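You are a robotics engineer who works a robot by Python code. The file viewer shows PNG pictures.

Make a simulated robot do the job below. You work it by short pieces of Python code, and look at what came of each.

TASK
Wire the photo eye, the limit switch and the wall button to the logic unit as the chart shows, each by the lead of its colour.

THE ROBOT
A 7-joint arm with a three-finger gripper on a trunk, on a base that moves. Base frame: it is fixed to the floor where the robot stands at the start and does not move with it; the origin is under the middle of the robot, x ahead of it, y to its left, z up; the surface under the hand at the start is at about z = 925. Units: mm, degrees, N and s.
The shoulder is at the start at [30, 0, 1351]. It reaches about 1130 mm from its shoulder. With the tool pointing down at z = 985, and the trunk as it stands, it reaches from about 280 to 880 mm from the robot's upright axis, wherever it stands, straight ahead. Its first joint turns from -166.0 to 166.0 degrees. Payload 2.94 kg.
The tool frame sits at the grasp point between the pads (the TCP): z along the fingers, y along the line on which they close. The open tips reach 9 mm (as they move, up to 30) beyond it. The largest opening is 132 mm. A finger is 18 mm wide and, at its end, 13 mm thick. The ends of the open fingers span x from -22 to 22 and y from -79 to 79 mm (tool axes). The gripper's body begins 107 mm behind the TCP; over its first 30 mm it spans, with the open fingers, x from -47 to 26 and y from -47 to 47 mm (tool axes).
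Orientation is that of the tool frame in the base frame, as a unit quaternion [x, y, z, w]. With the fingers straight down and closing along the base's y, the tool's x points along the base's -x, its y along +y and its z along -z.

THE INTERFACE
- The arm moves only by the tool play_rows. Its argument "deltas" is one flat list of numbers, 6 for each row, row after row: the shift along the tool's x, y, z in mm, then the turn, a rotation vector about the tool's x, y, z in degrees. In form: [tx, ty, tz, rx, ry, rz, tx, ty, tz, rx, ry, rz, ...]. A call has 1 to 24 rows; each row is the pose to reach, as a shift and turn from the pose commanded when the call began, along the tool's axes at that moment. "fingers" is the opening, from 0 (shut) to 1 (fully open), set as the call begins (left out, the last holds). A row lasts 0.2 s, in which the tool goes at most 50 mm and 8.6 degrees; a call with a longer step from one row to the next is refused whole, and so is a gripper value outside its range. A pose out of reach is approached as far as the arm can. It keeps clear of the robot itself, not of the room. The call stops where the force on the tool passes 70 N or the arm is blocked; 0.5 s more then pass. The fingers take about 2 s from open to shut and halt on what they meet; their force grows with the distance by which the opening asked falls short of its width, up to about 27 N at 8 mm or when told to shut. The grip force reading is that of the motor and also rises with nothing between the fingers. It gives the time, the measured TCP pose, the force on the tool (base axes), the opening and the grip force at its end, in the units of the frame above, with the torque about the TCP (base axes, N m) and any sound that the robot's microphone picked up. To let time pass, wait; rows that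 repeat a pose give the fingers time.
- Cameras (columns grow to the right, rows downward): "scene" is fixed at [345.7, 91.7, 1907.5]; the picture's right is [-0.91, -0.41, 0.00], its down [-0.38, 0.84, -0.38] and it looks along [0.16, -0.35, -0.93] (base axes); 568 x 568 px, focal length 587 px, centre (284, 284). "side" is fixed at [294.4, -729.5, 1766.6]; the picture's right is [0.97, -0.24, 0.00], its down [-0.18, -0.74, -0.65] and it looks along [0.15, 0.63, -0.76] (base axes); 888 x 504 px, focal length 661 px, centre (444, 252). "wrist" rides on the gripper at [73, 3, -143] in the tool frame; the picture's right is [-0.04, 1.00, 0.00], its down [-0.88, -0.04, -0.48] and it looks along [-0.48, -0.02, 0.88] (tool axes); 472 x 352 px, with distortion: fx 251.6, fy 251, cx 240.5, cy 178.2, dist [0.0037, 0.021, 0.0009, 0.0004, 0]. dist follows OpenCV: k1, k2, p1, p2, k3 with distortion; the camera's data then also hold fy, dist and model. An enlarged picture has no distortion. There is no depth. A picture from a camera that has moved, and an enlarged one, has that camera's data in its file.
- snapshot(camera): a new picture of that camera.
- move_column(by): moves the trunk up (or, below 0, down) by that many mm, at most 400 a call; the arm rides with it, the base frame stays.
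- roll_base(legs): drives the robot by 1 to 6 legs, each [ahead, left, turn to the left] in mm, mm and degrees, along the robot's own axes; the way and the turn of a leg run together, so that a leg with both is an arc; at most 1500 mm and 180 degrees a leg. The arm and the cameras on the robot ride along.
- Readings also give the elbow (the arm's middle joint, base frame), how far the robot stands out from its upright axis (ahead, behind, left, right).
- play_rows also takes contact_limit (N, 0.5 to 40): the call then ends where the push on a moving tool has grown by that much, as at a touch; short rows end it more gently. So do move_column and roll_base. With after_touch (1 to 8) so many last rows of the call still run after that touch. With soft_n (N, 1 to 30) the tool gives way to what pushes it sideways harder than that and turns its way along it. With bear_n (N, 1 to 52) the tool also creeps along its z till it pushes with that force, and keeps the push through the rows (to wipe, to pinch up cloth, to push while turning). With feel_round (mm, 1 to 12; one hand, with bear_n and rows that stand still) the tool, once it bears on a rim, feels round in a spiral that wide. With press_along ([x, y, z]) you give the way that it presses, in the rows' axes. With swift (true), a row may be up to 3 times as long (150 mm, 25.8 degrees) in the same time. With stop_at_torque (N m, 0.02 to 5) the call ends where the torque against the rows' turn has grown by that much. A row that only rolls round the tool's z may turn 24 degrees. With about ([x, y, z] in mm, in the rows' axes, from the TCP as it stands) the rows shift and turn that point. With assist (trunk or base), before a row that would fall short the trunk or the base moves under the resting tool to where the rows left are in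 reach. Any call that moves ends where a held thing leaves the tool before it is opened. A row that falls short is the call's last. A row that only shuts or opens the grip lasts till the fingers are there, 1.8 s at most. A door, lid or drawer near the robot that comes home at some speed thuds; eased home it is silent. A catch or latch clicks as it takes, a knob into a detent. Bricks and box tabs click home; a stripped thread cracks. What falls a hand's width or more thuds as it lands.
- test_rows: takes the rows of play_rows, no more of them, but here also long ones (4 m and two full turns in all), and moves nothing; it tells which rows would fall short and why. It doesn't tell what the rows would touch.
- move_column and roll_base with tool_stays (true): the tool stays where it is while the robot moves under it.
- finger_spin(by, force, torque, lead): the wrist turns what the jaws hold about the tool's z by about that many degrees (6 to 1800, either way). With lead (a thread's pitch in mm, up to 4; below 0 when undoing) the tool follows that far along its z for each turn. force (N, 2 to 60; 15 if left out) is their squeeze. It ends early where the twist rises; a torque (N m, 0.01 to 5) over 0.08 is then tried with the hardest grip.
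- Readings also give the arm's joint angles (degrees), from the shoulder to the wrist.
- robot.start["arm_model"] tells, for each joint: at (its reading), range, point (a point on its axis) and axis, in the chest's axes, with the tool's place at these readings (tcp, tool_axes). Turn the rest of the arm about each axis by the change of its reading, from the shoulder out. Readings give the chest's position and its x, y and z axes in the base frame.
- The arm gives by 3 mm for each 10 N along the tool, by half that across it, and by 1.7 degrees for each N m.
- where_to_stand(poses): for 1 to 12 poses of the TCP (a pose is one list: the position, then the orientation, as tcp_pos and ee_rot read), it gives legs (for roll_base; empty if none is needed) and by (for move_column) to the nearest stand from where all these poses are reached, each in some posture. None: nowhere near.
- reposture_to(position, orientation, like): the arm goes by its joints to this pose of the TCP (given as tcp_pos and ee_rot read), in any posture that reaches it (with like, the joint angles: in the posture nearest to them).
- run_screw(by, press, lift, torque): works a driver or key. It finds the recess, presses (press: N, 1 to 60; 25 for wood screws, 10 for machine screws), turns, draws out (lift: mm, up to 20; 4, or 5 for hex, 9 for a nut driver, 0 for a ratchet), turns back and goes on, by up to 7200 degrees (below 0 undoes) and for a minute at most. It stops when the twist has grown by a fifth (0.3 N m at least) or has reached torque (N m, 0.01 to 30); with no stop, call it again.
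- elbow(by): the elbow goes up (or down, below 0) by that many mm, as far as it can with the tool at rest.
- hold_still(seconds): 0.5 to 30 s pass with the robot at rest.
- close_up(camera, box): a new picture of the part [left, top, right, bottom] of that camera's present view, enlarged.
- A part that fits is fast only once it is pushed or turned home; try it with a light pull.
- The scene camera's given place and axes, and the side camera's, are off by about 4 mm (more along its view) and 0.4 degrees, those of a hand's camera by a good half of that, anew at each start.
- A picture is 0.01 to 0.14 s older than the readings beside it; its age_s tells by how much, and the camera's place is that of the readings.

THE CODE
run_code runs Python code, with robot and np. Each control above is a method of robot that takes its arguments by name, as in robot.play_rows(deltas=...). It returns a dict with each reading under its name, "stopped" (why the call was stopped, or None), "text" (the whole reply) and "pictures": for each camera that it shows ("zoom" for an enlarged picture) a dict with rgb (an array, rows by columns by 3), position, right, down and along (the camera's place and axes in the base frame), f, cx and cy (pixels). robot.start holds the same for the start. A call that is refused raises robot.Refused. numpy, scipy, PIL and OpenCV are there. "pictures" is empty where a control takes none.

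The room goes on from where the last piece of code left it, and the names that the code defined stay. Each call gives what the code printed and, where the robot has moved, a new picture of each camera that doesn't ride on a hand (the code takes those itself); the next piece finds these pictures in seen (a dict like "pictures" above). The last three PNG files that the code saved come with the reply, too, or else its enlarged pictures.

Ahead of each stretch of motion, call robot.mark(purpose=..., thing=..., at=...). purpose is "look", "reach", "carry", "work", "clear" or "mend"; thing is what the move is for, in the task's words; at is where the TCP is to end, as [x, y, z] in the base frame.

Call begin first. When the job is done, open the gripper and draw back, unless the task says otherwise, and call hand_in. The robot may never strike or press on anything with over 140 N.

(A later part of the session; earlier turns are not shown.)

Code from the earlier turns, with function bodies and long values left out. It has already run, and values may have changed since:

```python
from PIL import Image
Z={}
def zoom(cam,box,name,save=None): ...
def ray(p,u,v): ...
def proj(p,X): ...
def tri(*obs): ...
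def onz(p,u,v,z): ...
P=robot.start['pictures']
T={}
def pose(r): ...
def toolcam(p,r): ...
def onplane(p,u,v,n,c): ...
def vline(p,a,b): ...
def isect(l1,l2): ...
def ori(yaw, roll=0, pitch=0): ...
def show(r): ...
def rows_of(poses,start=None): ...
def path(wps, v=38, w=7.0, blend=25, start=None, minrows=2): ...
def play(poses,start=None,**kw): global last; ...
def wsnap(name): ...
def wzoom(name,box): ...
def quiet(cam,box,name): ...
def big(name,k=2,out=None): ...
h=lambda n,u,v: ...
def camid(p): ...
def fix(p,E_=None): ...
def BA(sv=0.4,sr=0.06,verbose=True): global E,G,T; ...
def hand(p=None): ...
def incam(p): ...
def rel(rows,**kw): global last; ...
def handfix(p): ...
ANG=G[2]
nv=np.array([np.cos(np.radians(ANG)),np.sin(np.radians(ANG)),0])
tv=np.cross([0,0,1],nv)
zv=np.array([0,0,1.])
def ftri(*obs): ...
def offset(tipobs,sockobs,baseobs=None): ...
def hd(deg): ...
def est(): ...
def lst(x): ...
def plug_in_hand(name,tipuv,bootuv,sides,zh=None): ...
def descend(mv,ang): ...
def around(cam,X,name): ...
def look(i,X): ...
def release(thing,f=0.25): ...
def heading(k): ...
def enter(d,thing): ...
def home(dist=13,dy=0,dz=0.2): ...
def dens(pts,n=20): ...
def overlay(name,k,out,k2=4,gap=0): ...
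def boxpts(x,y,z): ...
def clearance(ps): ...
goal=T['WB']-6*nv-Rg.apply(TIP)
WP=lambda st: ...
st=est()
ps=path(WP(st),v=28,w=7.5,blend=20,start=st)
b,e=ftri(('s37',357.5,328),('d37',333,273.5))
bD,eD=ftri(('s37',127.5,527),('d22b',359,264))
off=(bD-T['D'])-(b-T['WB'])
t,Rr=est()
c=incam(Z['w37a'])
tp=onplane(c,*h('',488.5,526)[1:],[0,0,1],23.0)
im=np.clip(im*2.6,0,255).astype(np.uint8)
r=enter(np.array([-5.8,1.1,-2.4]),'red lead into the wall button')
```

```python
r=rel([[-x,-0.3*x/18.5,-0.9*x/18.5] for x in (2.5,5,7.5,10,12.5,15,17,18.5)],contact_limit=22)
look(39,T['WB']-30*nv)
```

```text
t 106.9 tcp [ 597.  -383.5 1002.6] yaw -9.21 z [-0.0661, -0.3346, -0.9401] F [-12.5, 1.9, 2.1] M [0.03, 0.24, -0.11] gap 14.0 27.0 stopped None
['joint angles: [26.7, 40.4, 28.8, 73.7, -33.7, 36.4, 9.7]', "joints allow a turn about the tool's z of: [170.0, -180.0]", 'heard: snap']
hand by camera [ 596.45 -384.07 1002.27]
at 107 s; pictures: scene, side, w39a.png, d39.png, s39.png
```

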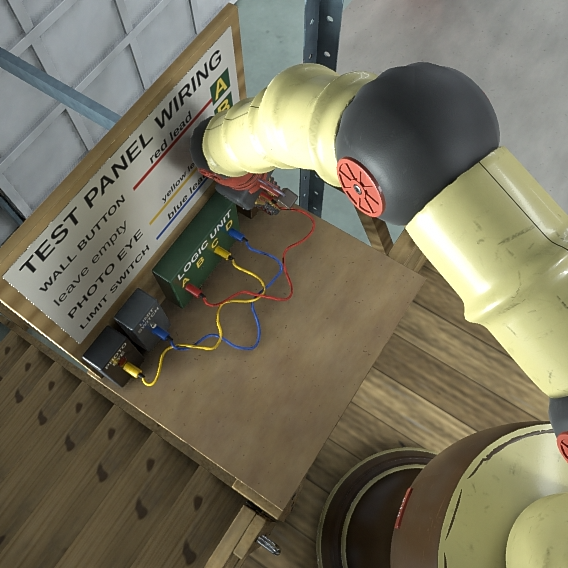

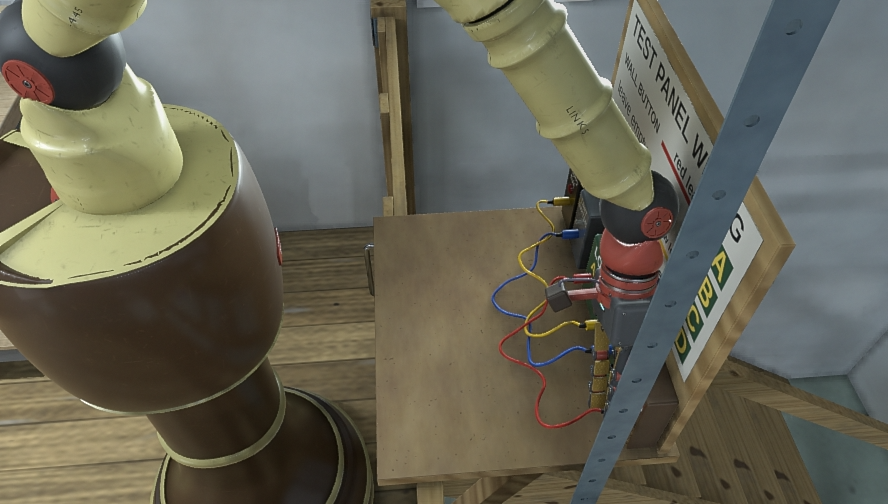

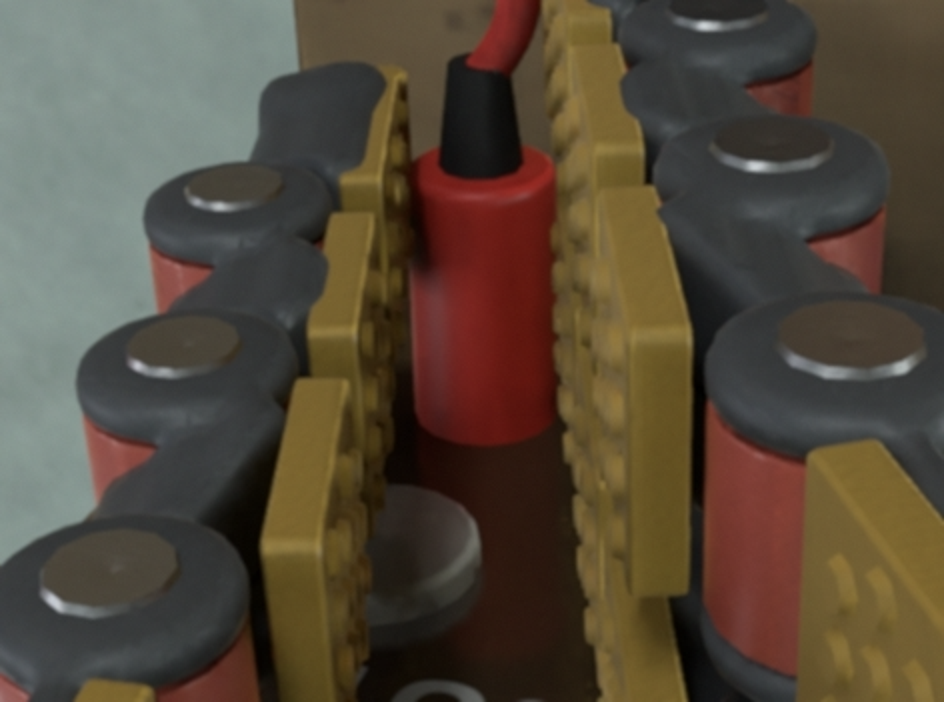

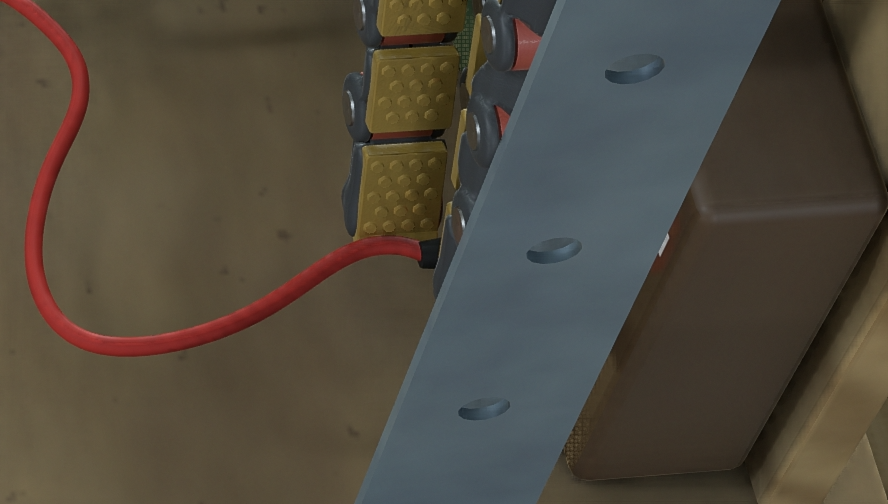

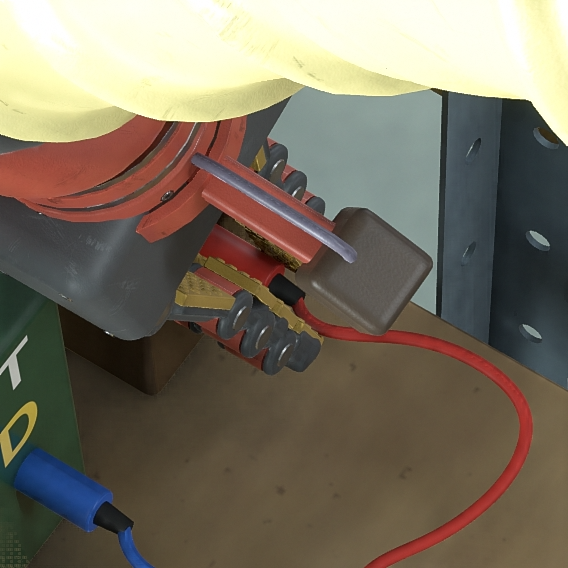

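```python
t0=est()[0]
r=rel([[x,0.02*x,0.05*x] for x in (3,6,7.8,8.7)],contact_limit=19)
assert np.array(r['ft_force'])@nv>1.5 and (t0-est()[0])@nv<2.5
release('red lead in the wall button',0.22)
st=est(); end=[400,-325,1140]
robot.mark(purpose='clear',thing='wired test panel',at=end)
ps=path([(st[0]-18*nv+26*tv+[0,0,38],ori(ANG,19)),([510,-315,1110],ori(ANG,10)),(end,ori(ANG,0))],v=30,w=7,blend=20,start=st)
print(clearance(ps)); assert min(clearance(ps))>30
play(ps,start=st,fingers=0.6)
around('scene',T['WB']-15*nv,'s40'); quiet('scene',[70,140,340,410],'s40all'); big('s40all',2)
ims=[]
for k in ['PE','LS','A','C','D']:
    u,v=proj(fix(P['side']),T[k]); quiet('side',[u-74,v-42,u+74,v+42],'f'+k); ims.append(overlay('f'+k,k,0,k2=3))
ims.append(overlay('s40','WB',0,k2=3))
Image.fromarray(np.vstack([np.hstack(ims[:2]),np.hstack(ims[2:4]),np.hstack(ims[4:])])).save('cmp.png')
```

```text
t 107.9 tcp [ 596.7 -383.7 1002.3] yaw -8.88 z [-0.0556, -0.3356, -0.9404] F [2.7, 0.0, -3.1] M [0.06, 0.02, 0.06] gap 14.0 26.9 stopped None
['joint angles: [26.9, 39.3, 29.4, 74.7, -34.4, 35.0, 10.3]', "joints allow a turn about the tool's z of: [170.0, -180.0]"]
hand by camera [ 595.57 -383.79 1001.45]
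t 109.8 tcp [ 589.1 -375.5 1024.8] yaw -8.75 z [-0.0532, -0.3339, -0.9411] F [-0.8, 0.2, 0.3] M [0.0, 0.02, -0.02] gap 28.3 0.1 stopped None
['joint angles: [26.5, 36.0, 29.7, 77.3, -33.9, 35.4, 9.9]', "joints allow a turn about the tool's z of: [170.0, -180.0]"]
hand by camera [ 586.6  -375.37 1024.72]
[37, 46, 59, 68, 79, 84, 84, 93, 108, 118, 122]
t 112.5 tcp [ 401.6 -323.5 1140.3] yaw -9.29 z [0.0061, 0.0015, -1.0] F [-0.1, 0.2, -0.1] M [-0.03, -0.01, 0.0] gap 79.4 0.0 stopped None
['joint angles: [41.4, 9.6, 29.1, 105.2, 0.5, 35.7, -32.5]', "joints allow a turn about the tool's z of: [200.0, -140.0]"]
at 113 s; pictures: scene, side, s40.png, s40all.png, cmp.png
```

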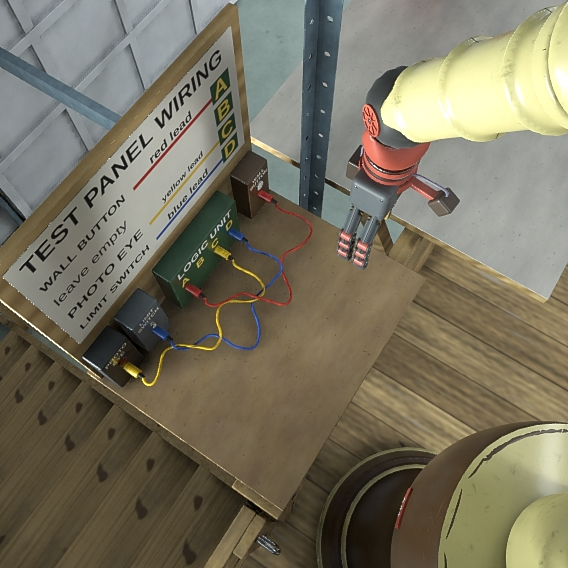

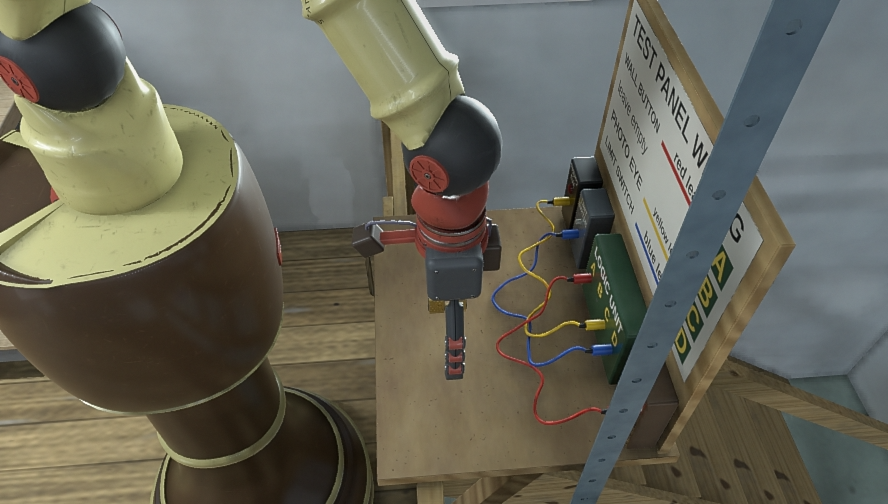

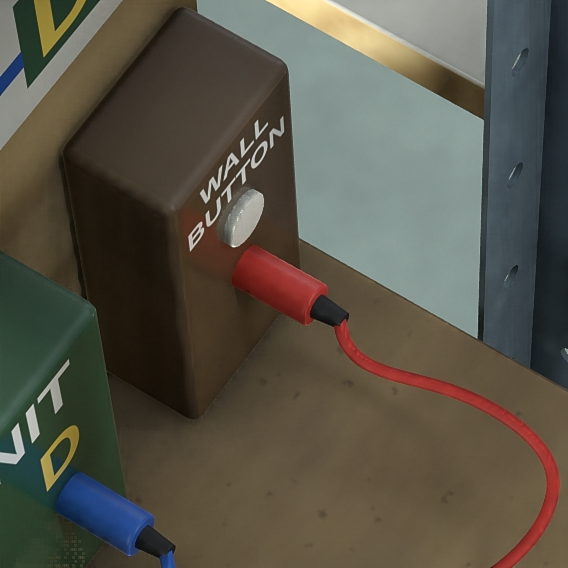

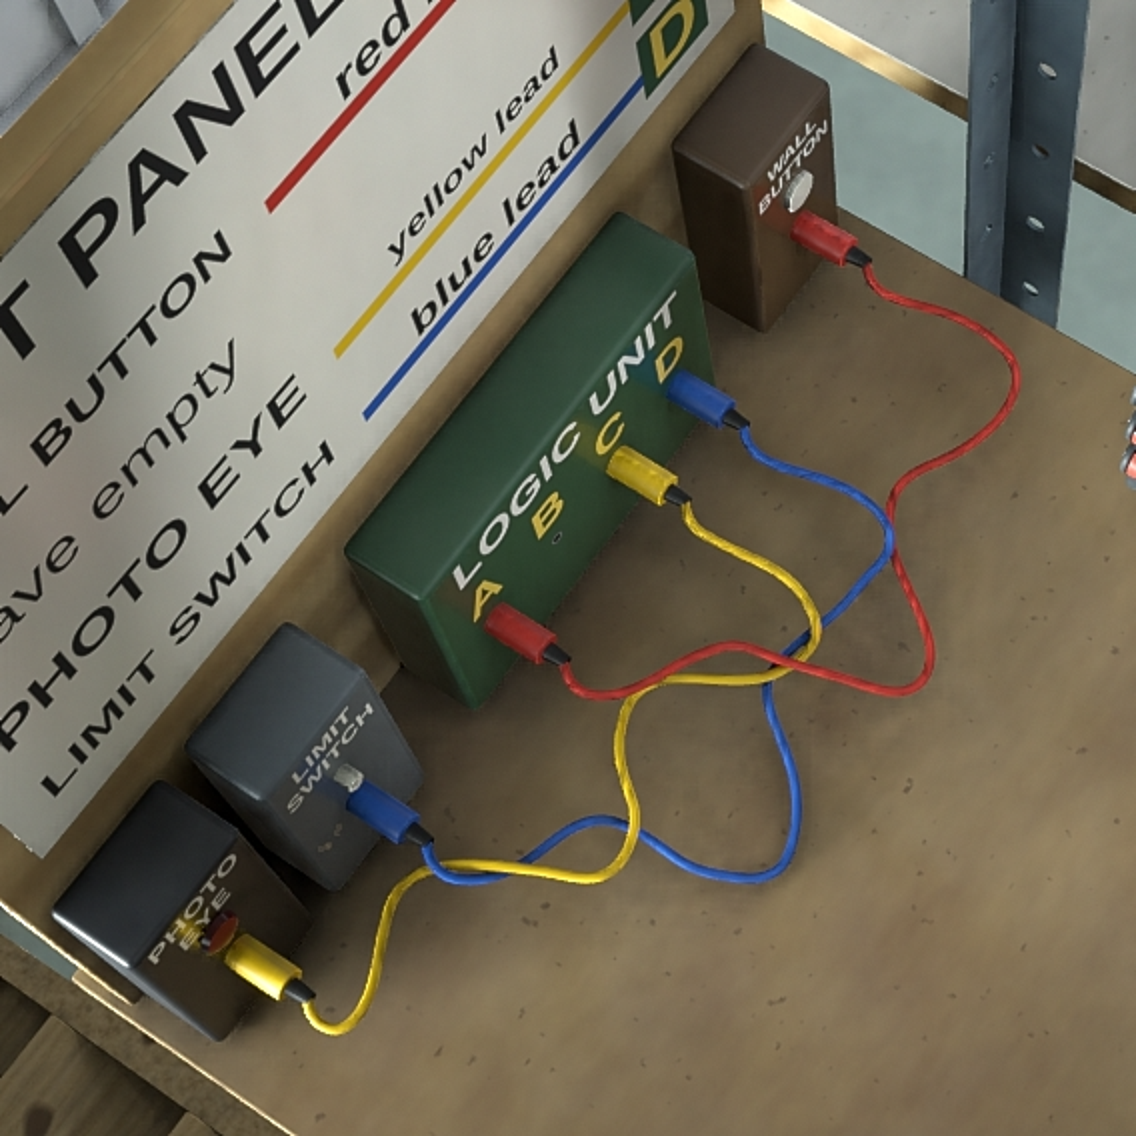

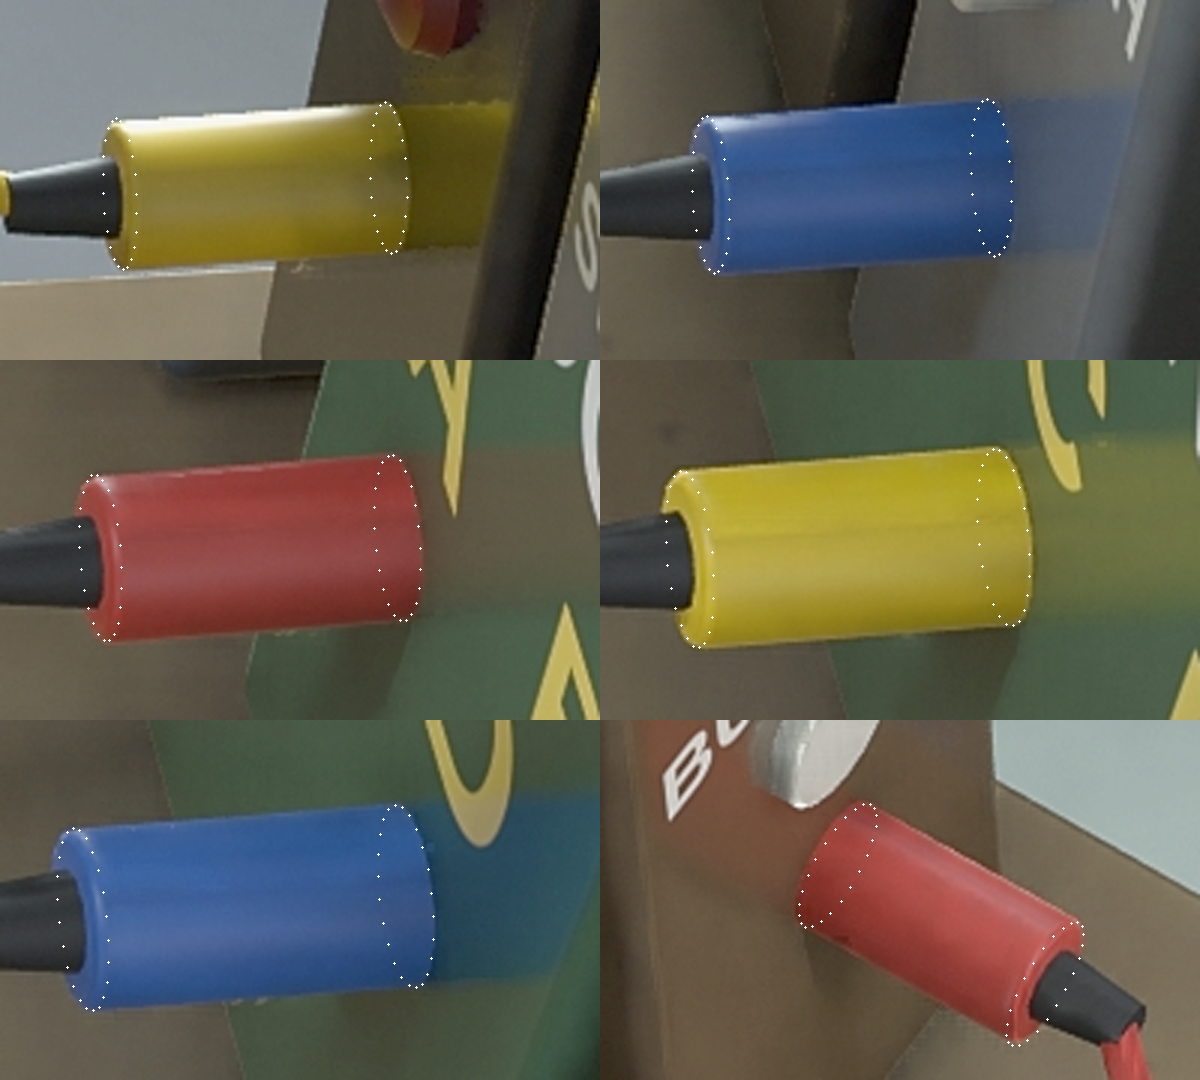

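Request:
hand_in()

```text
Handed in.
```

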